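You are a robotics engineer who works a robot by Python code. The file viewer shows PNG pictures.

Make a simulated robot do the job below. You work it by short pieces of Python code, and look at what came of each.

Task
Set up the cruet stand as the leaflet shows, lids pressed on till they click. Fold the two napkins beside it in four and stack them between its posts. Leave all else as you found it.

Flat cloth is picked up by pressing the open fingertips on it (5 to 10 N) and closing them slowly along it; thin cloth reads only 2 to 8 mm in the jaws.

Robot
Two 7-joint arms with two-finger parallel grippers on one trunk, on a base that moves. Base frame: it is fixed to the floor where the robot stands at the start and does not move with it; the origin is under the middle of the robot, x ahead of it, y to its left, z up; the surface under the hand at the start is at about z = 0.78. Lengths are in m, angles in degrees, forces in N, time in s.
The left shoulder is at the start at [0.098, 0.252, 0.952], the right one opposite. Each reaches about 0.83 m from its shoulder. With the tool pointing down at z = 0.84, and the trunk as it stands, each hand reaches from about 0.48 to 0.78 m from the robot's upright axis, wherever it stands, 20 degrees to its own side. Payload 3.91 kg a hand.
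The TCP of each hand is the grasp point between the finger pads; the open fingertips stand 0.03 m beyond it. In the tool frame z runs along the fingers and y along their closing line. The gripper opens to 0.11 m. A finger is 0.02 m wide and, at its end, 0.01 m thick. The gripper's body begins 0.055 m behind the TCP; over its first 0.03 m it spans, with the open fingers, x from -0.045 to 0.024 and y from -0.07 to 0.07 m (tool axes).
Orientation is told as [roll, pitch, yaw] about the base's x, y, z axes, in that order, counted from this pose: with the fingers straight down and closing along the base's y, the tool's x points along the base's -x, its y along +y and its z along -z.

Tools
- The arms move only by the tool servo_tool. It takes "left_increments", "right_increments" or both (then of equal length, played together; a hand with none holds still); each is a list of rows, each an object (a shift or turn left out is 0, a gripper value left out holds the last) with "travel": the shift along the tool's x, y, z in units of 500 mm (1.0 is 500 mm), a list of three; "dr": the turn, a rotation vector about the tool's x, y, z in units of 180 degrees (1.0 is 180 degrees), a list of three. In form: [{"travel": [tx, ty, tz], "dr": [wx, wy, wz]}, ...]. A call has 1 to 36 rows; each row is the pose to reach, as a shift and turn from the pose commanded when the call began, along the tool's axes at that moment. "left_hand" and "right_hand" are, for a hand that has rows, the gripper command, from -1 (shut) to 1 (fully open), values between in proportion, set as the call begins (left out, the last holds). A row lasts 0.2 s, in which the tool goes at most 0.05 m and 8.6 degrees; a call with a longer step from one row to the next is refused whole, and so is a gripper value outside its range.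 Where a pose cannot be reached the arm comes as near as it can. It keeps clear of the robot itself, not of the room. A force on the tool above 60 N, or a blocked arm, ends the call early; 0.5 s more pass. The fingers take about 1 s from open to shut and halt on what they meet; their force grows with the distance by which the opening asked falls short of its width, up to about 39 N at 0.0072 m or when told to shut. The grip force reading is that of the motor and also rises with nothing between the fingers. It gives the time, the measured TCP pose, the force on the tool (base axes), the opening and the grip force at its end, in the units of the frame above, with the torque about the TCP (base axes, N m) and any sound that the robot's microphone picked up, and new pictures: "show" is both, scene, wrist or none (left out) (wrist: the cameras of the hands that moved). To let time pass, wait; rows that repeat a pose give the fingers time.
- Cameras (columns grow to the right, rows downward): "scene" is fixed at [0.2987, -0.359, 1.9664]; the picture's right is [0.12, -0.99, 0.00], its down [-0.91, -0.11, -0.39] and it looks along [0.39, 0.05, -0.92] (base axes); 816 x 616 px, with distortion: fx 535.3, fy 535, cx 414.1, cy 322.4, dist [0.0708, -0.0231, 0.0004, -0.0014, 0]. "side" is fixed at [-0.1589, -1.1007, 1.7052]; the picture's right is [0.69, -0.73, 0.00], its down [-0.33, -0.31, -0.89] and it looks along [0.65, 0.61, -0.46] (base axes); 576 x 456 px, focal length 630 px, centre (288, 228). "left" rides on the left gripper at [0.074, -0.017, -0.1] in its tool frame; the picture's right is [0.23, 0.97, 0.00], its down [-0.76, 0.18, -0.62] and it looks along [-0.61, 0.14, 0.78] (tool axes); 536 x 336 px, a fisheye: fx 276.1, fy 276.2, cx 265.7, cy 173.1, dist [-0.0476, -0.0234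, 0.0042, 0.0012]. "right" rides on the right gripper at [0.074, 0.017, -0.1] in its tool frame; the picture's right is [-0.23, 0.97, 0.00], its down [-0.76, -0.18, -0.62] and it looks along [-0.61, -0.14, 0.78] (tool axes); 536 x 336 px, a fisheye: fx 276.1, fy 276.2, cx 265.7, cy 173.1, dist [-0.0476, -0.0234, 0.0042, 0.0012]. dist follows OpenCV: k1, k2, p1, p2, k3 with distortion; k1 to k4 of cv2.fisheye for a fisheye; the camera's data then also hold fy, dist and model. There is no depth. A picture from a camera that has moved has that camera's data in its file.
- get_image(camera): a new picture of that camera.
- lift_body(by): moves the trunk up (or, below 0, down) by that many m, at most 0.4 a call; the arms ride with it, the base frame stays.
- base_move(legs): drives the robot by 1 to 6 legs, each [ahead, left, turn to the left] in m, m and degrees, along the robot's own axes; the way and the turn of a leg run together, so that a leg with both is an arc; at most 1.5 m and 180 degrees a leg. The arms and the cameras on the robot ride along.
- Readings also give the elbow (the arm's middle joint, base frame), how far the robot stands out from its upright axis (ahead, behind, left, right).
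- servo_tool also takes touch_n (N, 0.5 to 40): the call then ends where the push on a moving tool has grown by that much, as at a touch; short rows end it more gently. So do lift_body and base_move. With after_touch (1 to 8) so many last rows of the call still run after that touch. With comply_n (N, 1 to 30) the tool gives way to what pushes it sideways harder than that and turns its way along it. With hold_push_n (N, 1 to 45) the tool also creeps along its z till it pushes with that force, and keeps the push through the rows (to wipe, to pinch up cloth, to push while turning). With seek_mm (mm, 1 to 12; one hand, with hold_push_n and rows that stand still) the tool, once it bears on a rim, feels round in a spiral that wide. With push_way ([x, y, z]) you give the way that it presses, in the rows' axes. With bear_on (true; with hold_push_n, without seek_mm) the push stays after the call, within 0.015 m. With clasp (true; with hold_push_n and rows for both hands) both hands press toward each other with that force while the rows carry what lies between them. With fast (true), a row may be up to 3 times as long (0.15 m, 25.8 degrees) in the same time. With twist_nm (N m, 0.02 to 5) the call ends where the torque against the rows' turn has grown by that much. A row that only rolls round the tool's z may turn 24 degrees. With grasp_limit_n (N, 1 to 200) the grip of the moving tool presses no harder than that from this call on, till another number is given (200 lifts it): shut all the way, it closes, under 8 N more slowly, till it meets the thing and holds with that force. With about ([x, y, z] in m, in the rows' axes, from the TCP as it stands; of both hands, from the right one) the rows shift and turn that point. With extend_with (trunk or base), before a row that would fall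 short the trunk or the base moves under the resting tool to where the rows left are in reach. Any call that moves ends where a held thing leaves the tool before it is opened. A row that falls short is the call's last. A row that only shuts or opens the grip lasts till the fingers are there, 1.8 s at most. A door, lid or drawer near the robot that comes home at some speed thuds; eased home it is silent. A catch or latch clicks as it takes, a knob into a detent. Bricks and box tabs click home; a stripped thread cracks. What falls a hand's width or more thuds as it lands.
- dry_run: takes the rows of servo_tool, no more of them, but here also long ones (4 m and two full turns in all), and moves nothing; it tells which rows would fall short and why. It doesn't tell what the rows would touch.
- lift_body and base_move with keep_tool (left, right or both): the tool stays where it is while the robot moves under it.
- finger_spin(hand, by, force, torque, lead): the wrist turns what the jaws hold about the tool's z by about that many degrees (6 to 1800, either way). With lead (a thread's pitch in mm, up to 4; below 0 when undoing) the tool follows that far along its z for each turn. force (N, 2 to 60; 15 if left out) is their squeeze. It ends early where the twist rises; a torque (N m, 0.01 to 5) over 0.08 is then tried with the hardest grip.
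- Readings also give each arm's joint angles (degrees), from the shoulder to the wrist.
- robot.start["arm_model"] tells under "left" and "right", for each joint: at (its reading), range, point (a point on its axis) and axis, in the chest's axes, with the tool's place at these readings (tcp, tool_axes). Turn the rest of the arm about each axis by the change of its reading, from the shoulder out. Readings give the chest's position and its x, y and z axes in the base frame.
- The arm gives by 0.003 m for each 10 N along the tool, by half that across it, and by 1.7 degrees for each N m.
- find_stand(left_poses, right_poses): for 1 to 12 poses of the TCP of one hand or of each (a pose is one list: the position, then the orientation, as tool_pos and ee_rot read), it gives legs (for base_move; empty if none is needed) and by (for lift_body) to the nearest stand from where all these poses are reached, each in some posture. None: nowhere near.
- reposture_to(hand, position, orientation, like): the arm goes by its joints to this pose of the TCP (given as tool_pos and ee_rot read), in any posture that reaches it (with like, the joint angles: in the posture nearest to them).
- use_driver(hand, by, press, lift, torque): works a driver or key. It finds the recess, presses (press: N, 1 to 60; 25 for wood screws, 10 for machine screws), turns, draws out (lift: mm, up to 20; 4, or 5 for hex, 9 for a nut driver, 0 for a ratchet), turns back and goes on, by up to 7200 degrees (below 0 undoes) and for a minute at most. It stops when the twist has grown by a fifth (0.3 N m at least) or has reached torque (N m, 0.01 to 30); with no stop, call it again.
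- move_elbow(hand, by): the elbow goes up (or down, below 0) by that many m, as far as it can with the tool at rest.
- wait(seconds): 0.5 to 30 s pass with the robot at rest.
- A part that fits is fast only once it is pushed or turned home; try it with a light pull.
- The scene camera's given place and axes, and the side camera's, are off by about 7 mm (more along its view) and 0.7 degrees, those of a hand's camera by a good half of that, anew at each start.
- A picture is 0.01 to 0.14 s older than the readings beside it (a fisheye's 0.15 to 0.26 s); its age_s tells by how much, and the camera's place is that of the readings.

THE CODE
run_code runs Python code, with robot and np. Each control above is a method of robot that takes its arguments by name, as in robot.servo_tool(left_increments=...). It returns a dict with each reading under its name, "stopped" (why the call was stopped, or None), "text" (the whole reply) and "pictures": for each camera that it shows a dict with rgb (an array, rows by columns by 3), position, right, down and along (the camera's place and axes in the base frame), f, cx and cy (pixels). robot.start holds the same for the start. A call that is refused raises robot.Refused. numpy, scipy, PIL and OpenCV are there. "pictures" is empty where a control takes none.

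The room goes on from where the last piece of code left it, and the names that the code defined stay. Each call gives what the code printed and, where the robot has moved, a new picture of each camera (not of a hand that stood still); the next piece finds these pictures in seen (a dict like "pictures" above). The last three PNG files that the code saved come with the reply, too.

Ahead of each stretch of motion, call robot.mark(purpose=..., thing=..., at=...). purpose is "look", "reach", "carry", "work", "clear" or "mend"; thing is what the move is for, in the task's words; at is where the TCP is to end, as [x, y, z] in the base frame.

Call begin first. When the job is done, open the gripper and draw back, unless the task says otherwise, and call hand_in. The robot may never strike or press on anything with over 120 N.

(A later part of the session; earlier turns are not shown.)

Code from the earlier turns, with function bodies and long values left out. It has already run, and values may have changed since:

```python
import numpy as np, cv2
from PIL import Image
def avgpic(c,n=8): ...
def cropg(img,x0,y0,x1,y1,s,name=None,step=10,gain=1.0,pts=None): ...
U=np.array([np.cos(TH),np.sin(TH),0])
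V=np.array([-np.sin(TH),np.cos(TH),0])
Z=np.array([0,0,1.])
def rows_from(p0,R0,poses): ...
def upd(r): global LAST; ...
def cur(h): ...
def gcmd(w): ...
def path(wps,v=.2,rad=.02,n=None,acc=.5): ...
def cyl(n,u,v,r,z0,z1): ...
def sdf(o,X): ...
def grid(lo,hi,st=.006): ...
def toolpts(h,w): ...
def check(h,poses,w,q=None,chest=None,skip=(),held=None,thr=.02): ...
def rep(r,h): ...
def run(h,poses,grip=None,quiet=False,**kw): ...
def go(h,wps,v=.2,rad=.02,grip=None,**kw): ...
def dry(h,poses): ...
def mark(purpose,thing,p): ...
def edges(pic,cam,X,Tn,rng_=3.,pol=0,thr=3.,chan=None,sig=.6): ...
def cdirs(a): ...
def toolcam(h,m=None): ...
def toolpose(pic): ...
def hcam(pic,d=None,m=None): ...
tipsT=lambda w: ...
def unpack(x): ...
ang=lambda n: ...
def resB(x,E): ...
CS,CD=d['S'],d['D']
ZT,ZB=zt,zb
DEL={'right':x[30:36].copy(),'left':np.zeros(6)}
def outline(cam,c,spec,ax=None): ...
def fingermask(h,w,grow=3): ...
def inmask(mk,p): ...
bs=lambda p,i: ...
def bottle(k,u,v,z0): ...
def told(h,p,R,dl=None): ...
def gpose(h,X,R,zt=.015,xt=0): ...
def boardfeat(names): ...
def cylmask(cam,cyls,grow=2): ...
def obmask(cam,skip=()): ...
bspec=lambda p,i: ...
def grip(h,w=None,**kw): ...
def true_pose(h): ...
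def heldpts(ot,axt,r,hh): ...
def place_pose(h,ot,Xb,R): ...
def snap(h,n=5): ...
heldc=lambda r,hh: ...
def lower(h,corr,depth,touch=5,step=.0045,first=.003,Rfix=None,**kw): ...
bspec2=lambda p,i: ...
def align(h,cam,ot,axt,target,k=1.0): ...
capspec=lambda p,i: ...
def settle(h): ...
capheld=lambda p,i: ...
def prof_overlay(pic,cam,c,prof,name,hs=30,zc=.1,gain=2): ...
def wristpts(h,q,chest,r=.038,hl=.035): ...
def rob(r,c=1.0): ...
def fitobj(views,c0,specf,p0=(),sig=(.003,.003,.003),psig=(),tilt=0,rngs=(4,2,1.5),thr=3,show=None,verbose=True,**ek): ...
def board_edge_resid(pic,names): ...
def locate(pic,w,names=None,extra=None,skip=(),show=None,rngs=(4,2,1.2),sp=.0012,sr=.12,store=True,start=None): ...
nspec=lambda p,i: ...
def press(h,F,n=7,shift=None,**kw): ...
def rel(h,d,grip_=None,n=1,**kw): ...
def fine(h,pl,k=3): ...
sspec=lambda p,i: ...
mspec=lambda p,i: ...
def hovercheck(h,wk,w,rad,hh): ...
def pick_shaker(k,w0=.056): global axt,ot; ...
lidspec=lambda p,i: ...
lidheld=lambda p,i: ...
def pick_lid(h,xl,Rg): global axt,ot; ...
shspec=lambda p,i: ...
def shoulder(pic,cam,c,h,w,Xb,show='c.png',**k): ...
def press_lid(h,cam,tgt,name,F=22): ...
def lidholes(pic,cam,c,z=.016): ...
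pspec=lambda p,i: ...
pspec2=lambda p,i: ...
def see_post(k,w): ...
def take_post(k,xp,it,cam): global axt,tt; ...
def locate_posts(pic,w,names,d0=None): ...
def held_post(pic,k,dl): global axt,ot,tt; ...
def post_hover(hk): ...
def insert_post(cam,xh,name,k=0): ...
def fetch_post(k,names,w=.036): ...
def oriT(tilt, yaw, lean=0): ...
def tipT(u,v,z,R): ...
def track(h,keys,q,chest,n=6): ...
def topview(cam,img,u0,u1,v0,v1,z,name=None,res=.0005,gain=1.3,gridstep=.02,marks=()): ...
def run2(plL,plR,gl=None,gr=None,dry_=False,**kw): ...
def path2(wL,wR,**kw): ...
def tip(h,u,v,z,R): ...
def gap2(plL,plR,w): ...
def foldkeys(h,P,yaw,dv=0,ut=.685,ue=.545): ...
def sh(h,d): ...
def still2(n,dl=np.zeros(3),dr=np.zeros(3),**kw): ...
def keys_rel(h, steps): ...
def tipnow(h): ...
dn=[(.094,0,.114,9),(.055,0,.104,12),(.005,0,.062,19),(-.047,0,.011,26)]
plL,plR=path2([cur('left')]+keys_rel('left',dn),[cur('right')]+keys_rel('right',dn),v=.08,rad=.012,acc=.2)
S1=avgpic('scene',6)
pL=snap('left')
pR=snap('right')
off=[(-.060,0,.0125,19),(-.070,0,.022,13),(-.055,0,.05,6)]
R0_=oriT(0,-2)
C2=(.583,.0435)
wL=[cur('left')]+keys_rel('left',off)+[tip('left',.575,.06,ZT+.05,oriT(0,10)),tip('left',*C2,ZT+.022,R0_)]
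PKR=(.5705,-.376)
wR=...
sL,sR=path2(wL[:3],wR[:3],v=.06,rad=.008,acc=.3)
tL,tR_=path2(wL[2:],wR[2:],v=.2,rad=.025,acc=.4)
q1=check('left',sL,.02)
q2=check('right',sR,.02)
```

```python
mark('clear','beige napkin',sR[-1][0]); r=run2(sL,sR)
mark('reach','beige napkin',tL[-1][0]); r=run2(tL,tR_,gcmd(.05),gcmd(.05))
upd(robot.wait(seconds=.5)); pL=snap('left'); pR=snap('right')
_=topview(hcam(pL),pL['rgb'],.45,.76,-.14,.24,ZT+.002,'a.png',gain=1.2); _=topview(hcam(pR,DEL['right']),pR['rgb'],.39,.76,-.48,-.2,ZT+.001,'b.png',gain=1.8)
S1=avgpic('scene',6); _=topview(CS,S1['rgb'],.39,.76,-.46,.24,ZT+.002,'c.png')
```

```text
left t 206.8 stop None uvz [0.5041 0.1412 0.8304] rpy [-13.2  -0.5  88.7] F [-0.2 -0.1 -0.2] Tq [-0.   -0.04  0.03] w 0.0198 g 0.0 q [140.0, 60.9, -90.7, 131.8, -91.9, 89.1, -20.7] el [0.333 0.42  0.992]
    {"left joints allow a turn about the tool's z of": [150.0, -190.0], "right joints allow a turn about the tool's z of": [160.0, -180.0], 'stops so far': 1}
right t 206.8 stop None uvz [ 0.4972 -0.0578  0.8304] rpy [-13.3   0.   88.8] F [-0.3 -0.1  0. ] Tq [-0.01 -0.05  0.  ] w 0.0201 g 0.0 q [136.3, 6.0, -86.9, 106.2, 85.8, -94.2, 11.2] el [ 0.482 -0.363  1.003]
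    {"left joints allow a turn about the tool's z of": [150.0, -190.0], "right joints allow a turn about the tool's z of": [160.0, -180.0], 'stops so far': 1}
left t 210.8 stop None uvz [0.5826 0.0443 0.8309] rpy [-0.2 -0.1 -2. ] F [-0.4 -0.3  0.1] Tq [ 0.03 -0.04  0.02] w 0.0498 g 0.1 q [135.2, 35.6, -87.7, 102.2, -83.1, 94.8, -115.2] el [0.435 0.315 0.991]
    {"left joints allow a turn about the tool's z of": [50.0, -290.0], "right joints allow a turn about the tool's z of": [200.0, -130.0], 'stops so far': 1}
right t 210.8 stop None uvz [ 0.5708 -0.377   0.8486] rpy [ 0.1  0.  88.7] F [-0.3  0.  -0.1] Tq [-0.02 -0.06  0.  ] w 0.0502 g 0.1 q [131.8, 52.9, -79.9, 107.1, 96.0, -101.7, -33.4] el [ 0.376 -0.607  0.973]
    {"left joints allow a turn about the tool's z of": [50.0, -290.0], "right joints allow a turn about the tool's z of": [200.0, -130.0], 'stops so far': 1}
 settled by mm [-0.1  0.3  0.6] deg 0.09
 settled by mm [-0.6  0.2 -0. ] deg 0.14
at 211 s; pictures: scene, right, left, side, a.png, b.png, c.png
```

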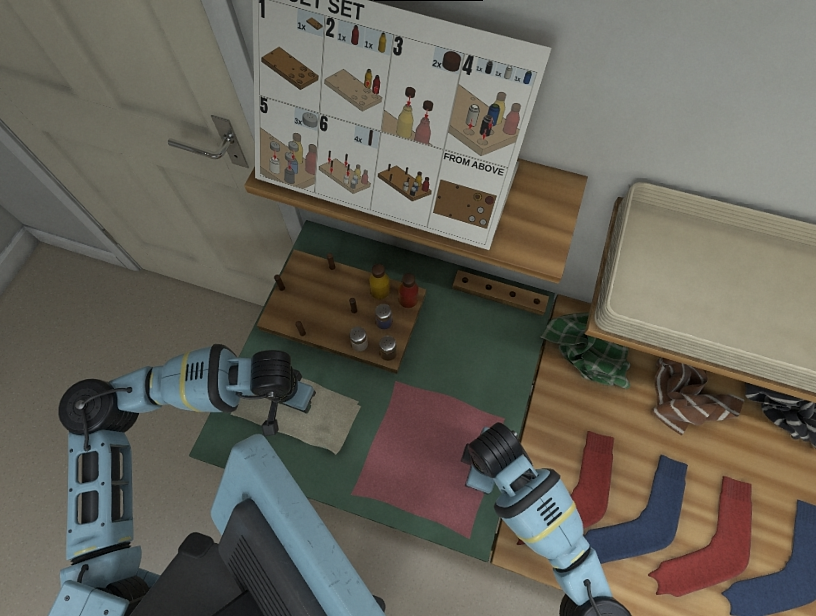

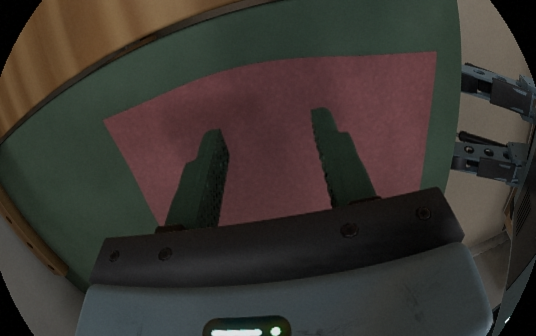

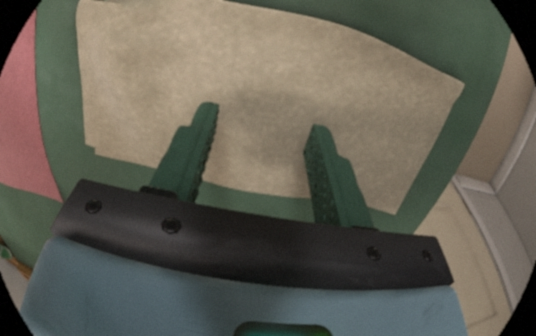

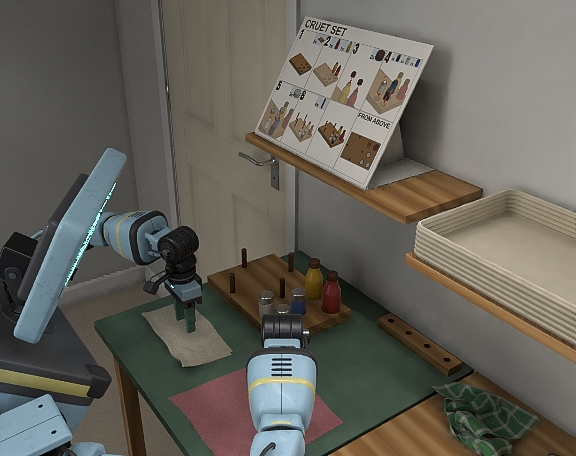

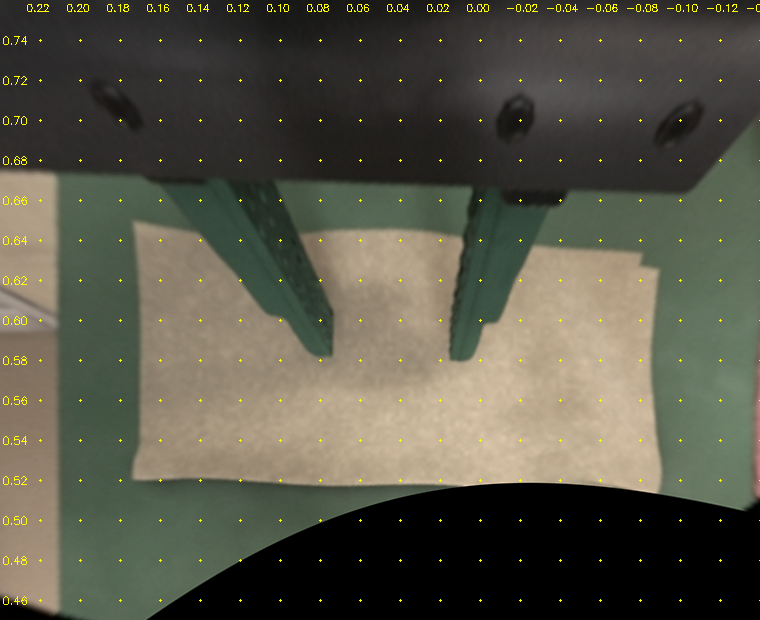

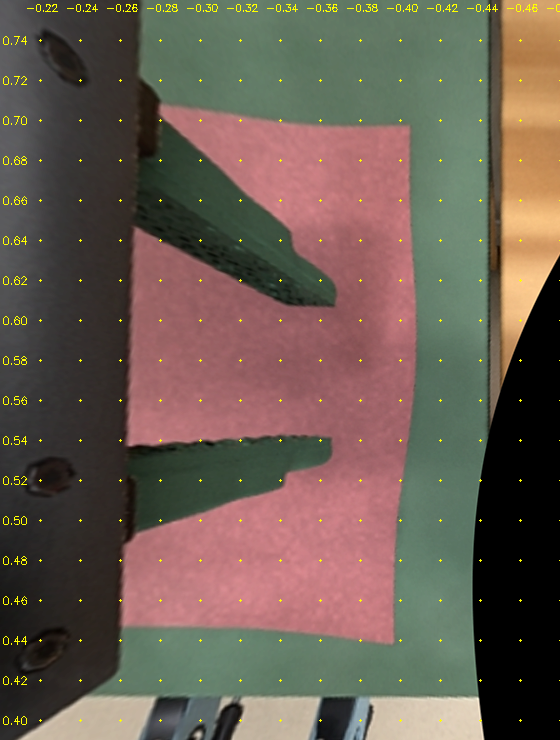

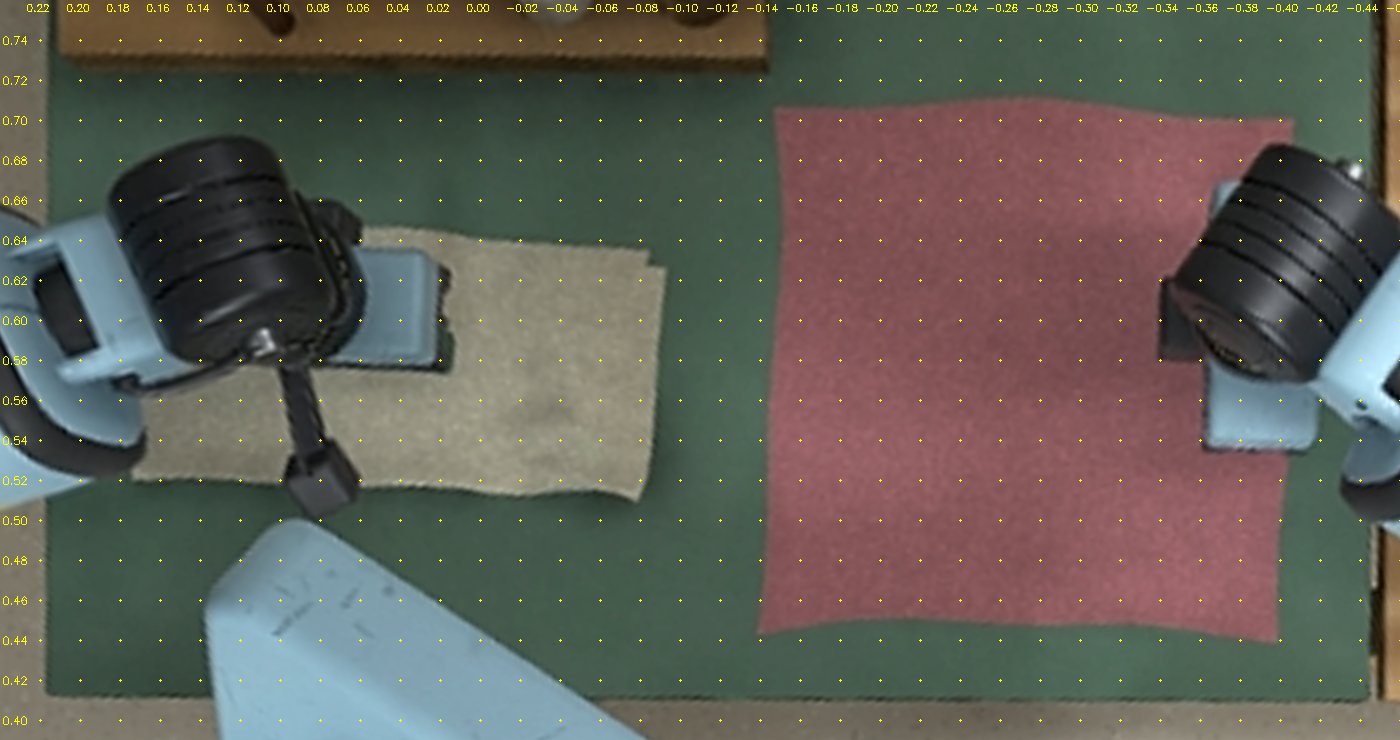

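```python
def pinch1(h,corr,drop,F=7,lim=25):
    p0,R0=cur(h); pl=path([(p0,R0),(p0+corr-drop*Z,R0)],v=.08,acc=.3) if drop>.002 else []
    rows=rows_from(p0,R0,pl+[(p0+corr-drop*Z,R0)]*5)
    r=upd(robot.servo_tool(**{h+'_increments':rows},hold_push_n=F)); rep(r,h)
    return r
mark('reach','beige napkin',cur('left')[0]-.02*Z)
p0,R0=cur('left'); r=run('left',path([(p0,R0),(p0-.001*U-.015*Z,R0)],v=.08,acc=.3))
r=upd(robot.servo_tool(left_increments=[{'travel':[0,0,0]}]*5,hold_push_n=8)); rep(r,'left')
pL0=snap('left')
mark('work','beige napkin',cur('left')[0])
r=upd(robot.servo_tool(left_increments=[{'travel':[0,0,0]}]*2,left_hand=-1,hold_push_n=8,grasp_limit_n=25)); rep(r,'left')
pL=snap('left')
_=topview(hcam(pL),pL['rgb'],.45,.72,-.14,.24,ZT+.002,'a.png',gain=1.2); _=cropg(pL['rgb'],40,0,500,230,3,'b.png',step=20,gain=1.3)
D1=avgpic('side',6); _=cropg(D1['rgb'],120,280,260,380,8,'c.png',step=20,gain=1.5)
```

```text
left t 212.2 stop None uvz [0.582  0.044  0.8167] rpy [-0.2 -0.1 -1.9] F [-0.7 -0.2  0. ] Tq [ 0.02 -0.08  0.02] w 0.0498 g 0.0 q [133.8, 35.8, -88.3, 102.8, -84.5, 93.6, -114.8] el [0.436 0.315 0.983]
    {"left joints allow a turn about the tool's z of": [50.0, -290.0], 'stops so far': 1}
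left t 213.4 stop None uvz [0.582  0.0438 0.8102] rpy [ 0.  -0.2 -1.9] F [-0.   0.2  8.9] Tq [ 0.14 -0.    0.03] w 0.0498 g 0.2 q [133.2, 35.8, -88.6, 102.9, -85.3, 93.2, -114.7] el [0.436 0.315 0.98 ]
    {'left_mean force': [-0.23, 0.09, 4.54], 'right_mean force': [-0.24, -0.06, -0.22], "left joints allow a turn about the tool's z of": [50.0, -290.0], 'stops so far': 1}
left t 215.8 stop None uvz [0.5822 0.0442 0.8101] rpy [ 0.  -0.2 -2.3] F [0.1 1.  8.5] Tq [ 0.09 -0.01  0.03] w 0.0099 g 22.7 q [133.1, 35.8, -88.5, 102.9, -85.3, 93.3, -115.2] el [0.436 0.315 0.979]
    {'left_mean force': [-0.03, 0.9, 8.43], 'right_mean force': [-0.27, 0.07, -0.32], "left joints allow a turn about the tool's z of": [50.0, -290.0], 'stops so far': 1}
at 216 s; pictures: scene, left, side, a.png, b.png, c.png
```

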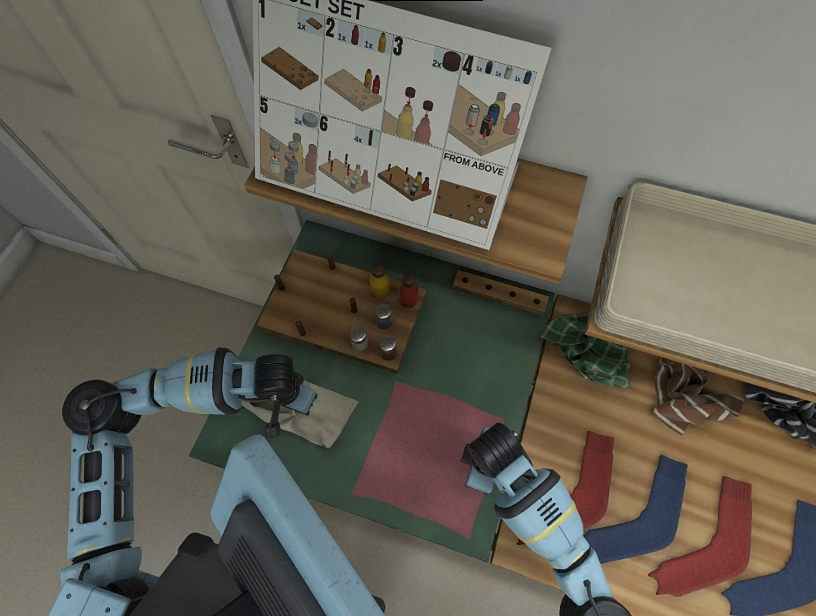

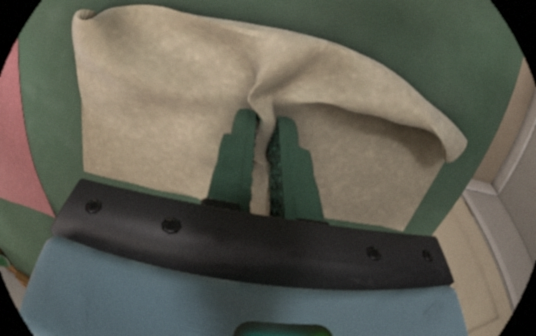

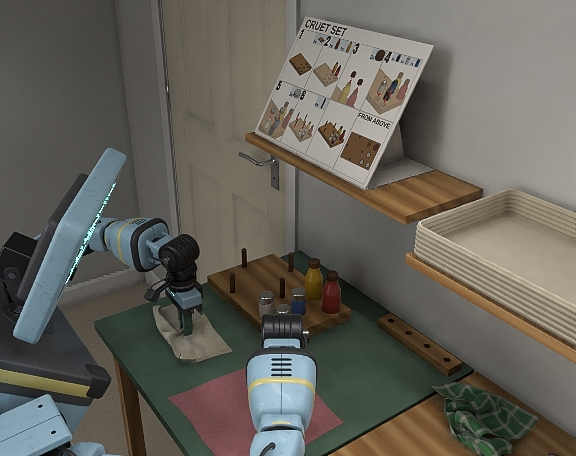

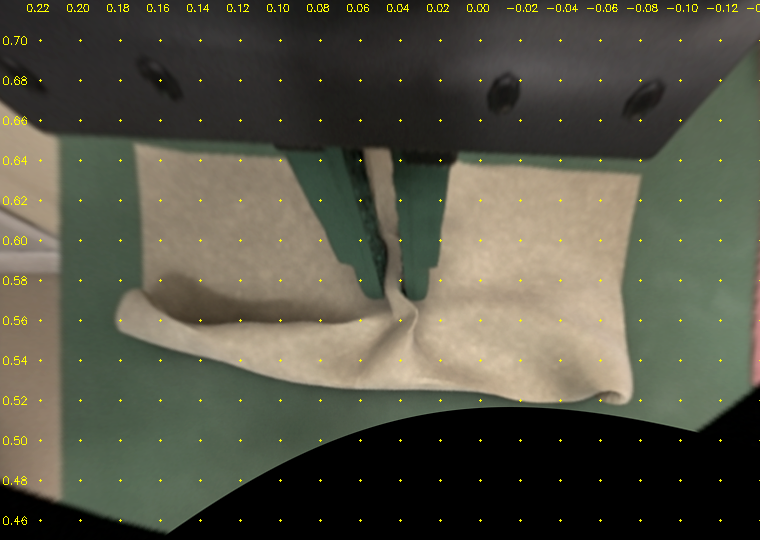

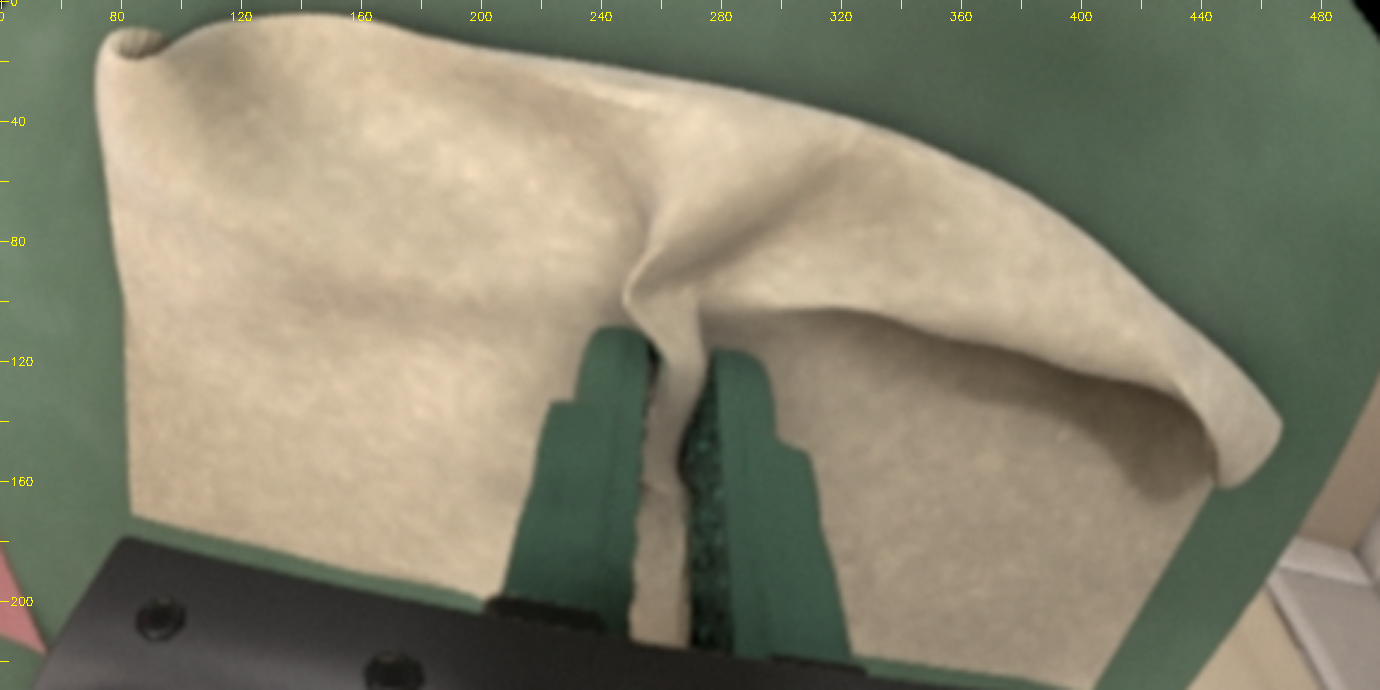

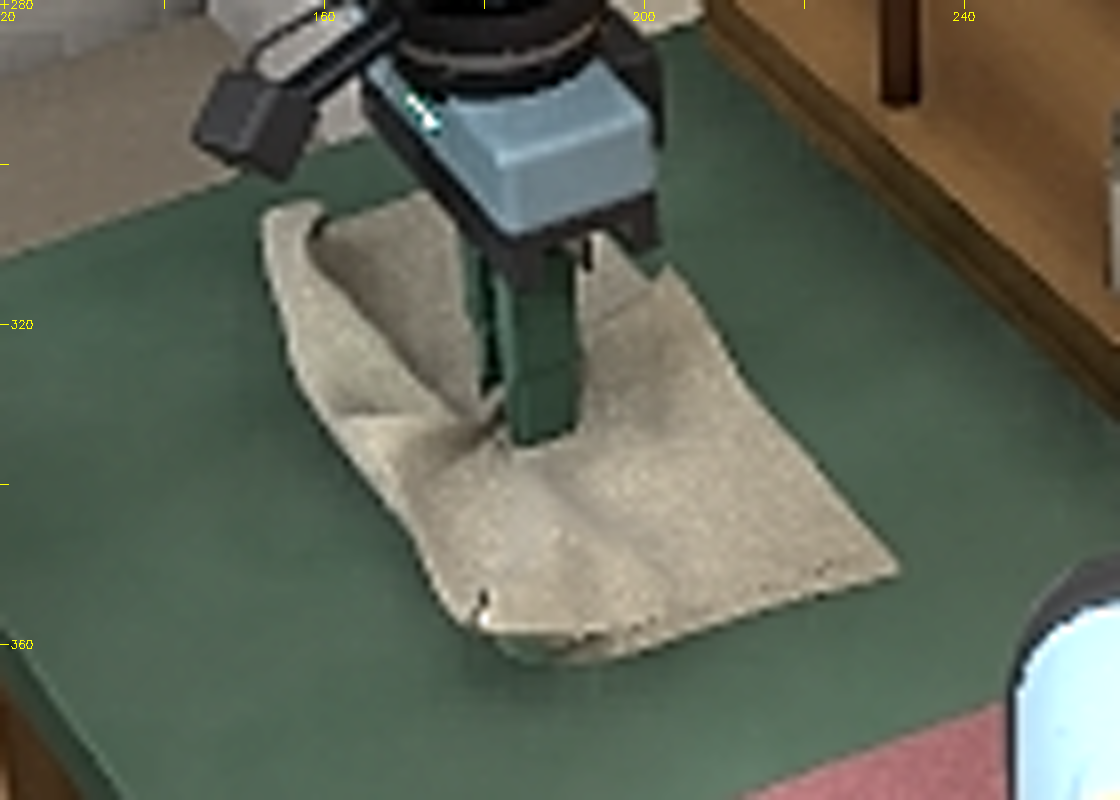

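```python
mark('mend','beige napkin',cur('left')[0])
r=upd(robot.servo_tool(left_increments=[{'travel':[0,0,0]}]*2,left_hand=gcmd(.052))); rep(r,'left')
pL=snap('left')
_=topview(hcam(pL),pL['rgb'],.45,.72,-.14,.24,ZT+.002,'a.png',gain=1.2); _=cropg(pL['rgb'],40,0,500,230,3,'b.png',step=20,gain=1.3)
D1=avgpic('side',6); _=cropg(D1['rgb'],120,280,260,380,8,'c.png',step=20,gain=1.5)
```

```text
left t 217.7 stop None uvz [0.5821 0.0442 0.8107] rpy [ 0.  -0.1 -2.3] F [-0.3 -0.2  0.2] Tq [-0.   -0.04  0.02] w 0.0515 g 0.3 q [133.1, 35.8, -88.4, 103.0, -85.2, 93.4, -115.1] el [0.436 0.315 0.98 ]
    {'left_mean force': [-0.2, 0.01, 0.4], 'right_mean force': [-0.14, 0.15, -0.32], "left joints allow a turn about the tool's z of": [50.0, -290.0], 'stops so far': 1}
at 218 s; pictures: scene, left, side, a.png, b.png, c.png
```

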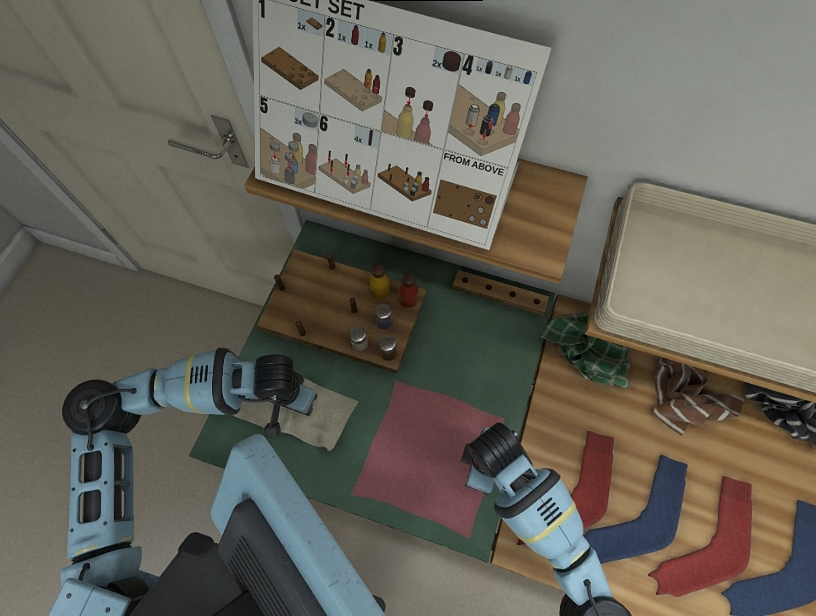

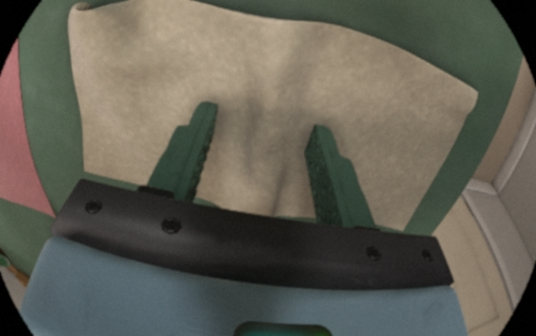

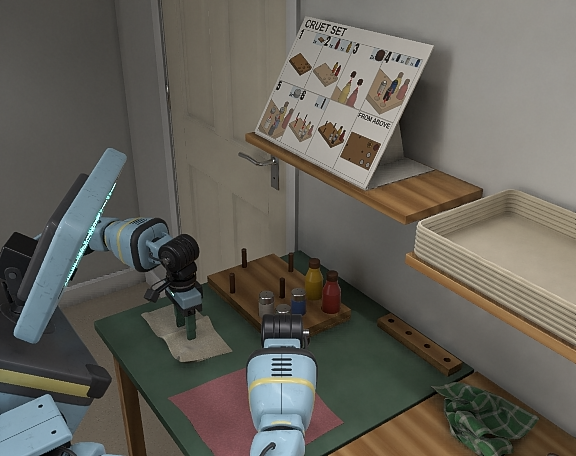

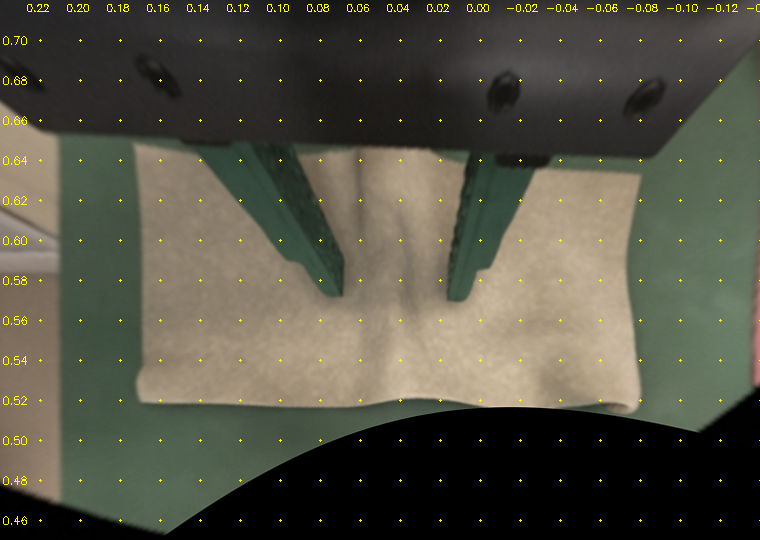

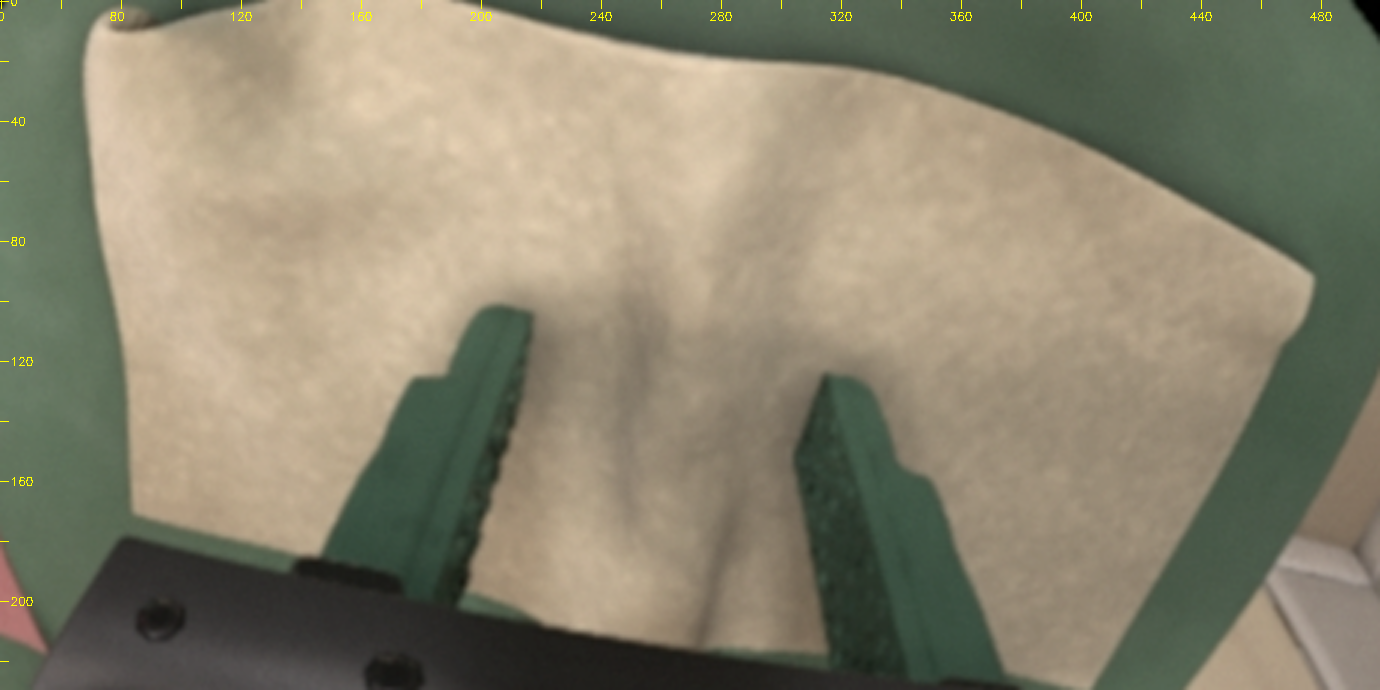

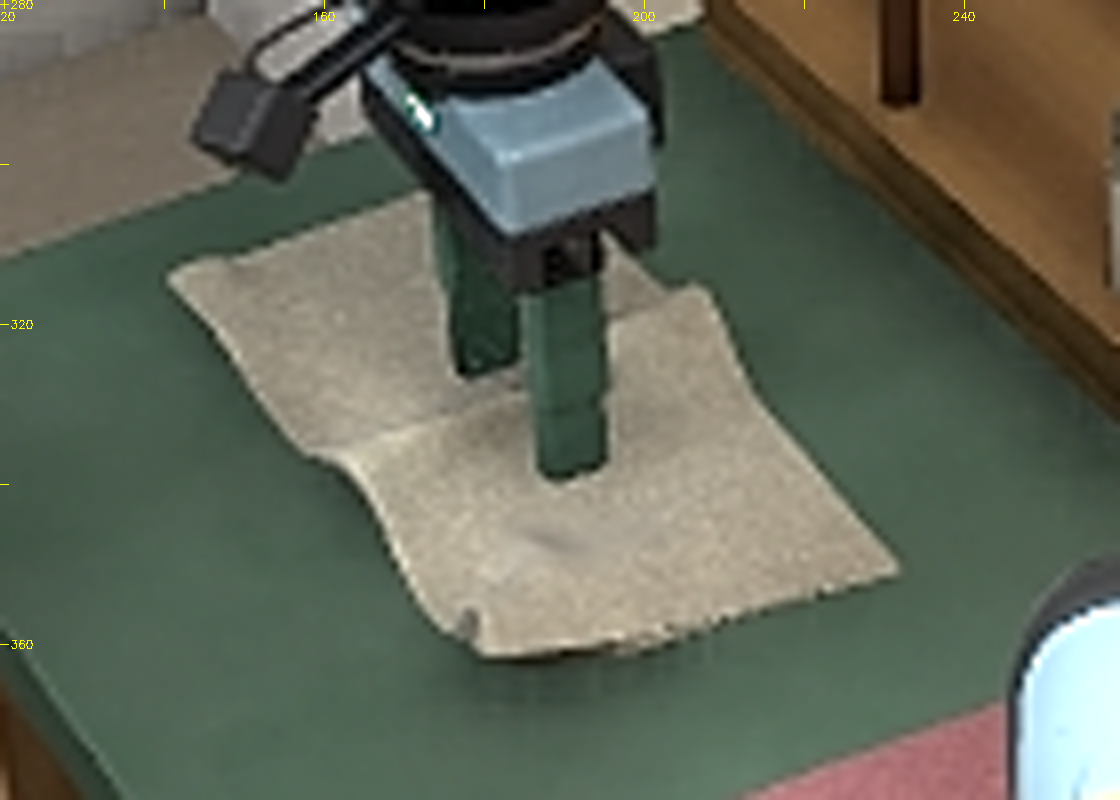

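```python
def enh(img,s=9,k=6):
    g=img.astype(np.float32).mean(2); b=cv2.GaussianBlur(g,(0,0),s); g1=cv2.GaussianBlur(g,(0,0),1.2); return np.dstack([np.clip(128+k*(g1-b),0,255).astype(np.uint8)]*3)
pL=snap('left',16); S1=avgpic('scene',16); D1=avgpic('side',16)
raw,us,vs=topview(hcam(pL),pL['rgb'],.49,.68,-.11,.20,ZT+.002,res=.00025); Image.fromarray(enh(raw,14,9)).save('a.png')
raw,us,vs=topview(CS,S1['rgb'],.49,.68,-.11,.20,ZT+.002,res=.00025); Image.fromarray(np.clip(raw*1.5,0,255).astype(np.uint8)).save('b.png')
_=cropg(D1['rgb'],135,295,245,370,12,'c.png',step=20,gain=1.6)
```

```text
at 218 s; pictures: a.png, b.png, c.png
```

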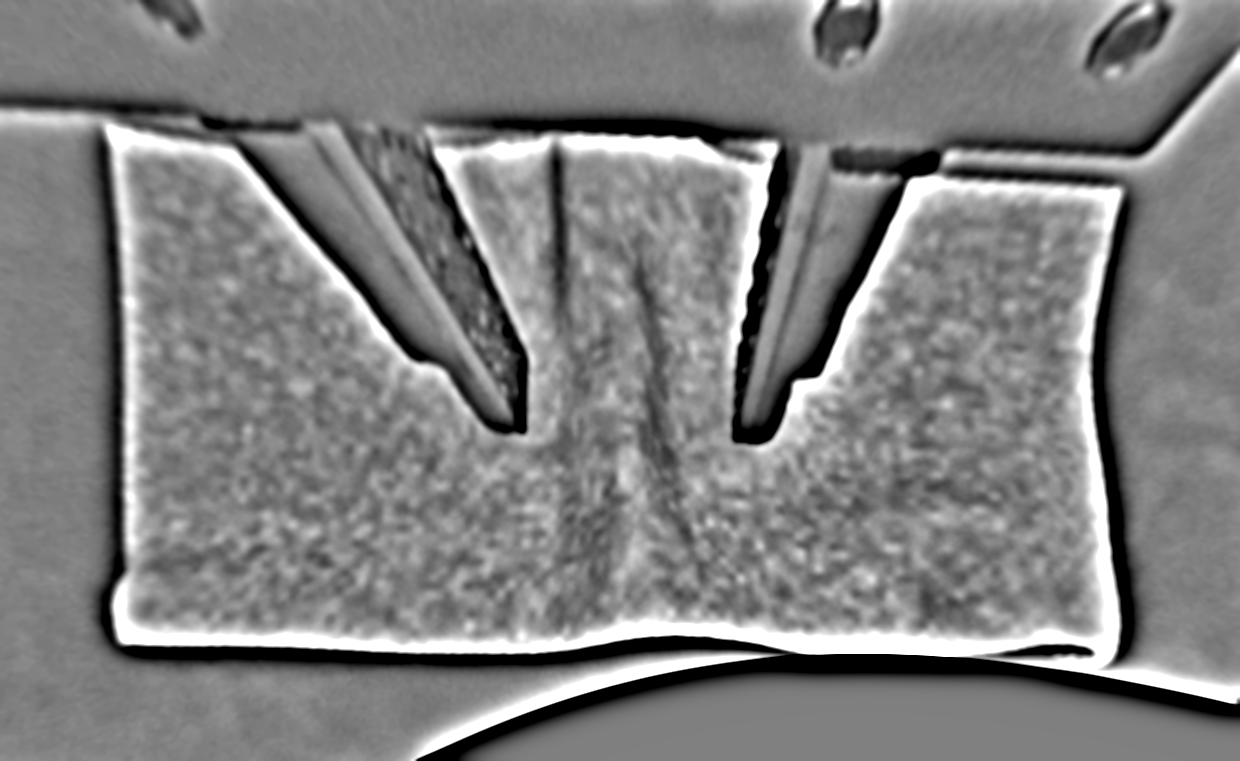

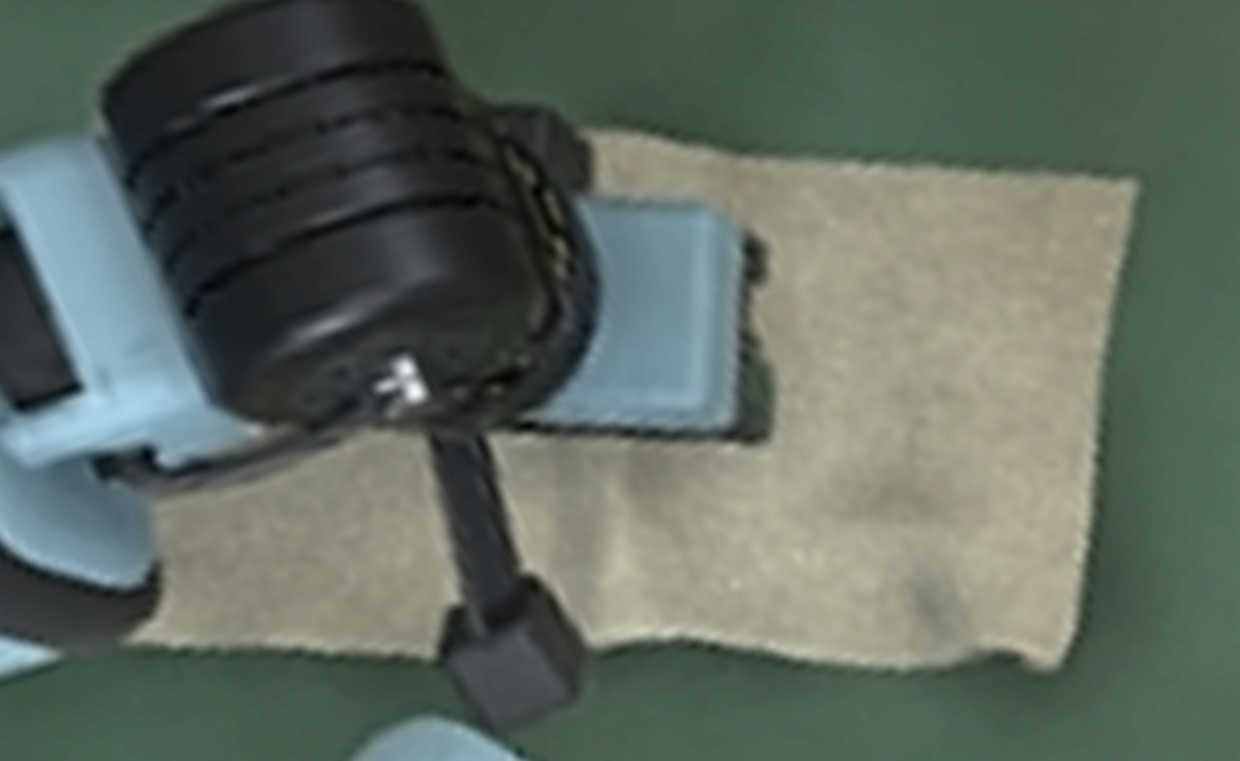

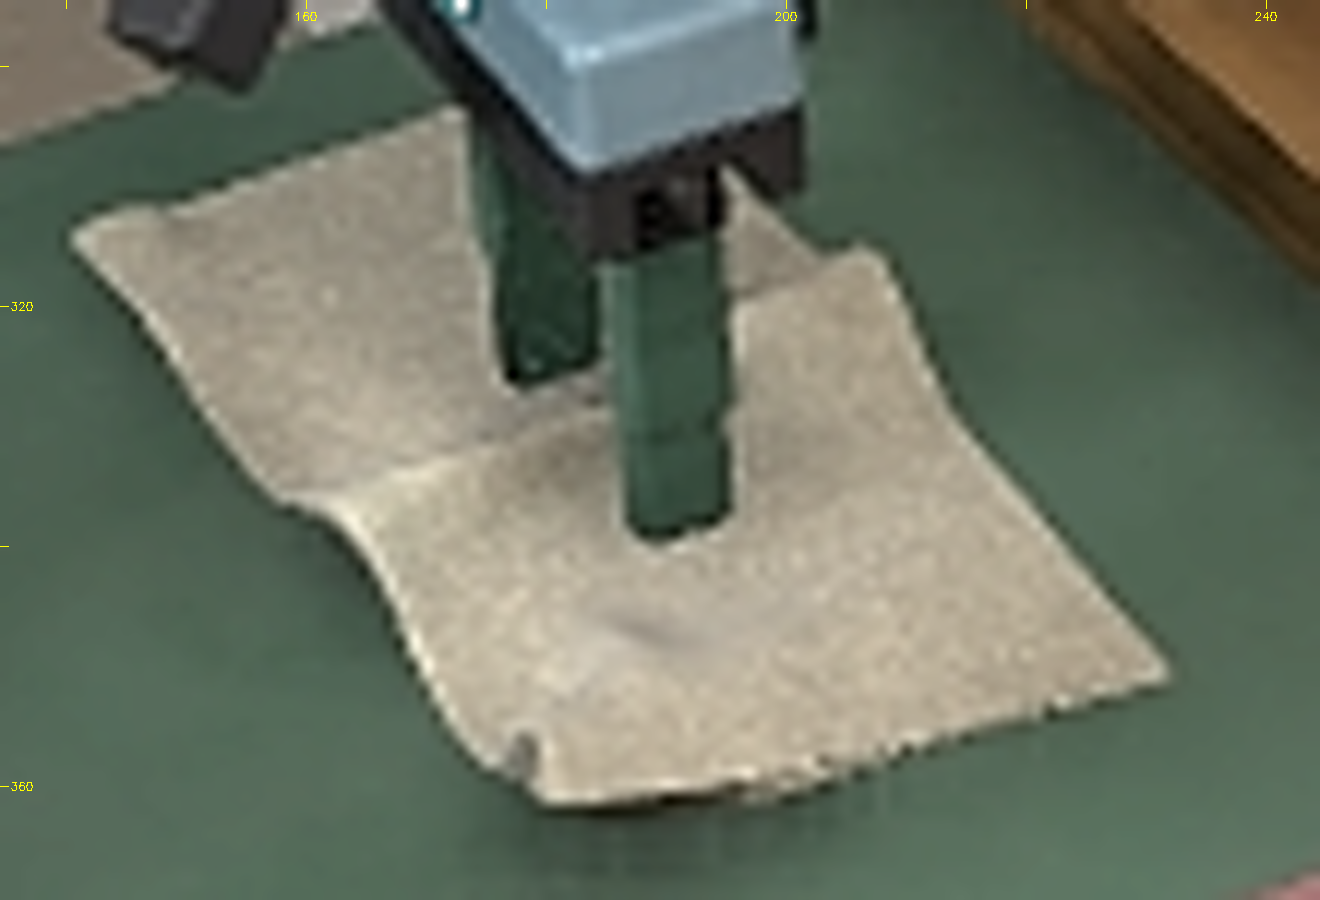

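```python
Rs=oriT(0,-1); p0,Rc=cur('left')
tg=tip('left',.584,.1495,ZT+.008,Rs)
pl=path([(p0,Rc),(p0+.026*Z+.003*V,Rc),(tg[0]+.018*Z-.01*V,Rs),tg],v=.15,rad=.015,acc=.4); check('left',pl,.05)
mark('reach','beige napkin',tg[0]); r=run('left',pl,gcmd(.05))
pL=settle('left'); pL=snap('left',12)
raw,us,vs=topview(hcam(pL),pL['rgb'],.49,.68,.02,.23,ZT+.002,'a.png',res=.00025,gain=1.3,gridstep=.01); Image.fromarray(enh(raw,14,9)).save('b.png')
S1=avgpic('scene',8); _=topview(CS,S1['rgb'],.47,.72,-.14,.24,ZT+.002,'c.png',res=.0004)
```

```text
check n=7 ikerr 0.0001 q [ 134.   50.  -88.  105.  -85.   95. -126.] | fing-table 0.008@6
left t 219.4 stop None uvz [0.5835 0.1498 0.8122] rpy [-0.1 -0.2 -1.2] F [-0.1  0.1 -0.1] Tq [-0.03 -0.01  0.02] w 0.0485 g 0.0 q [133.3, 50.6, -88.2, 105.4, -85.5, 94.4, -126.3] el [0.383 0.383 0.975]
    {"left joints allow a turn about the tool's z of": [40.0, -300.0], 'stops so far': 1}
at 220 s; pictures: scene, left, side, a.png, b.png, c.png
```

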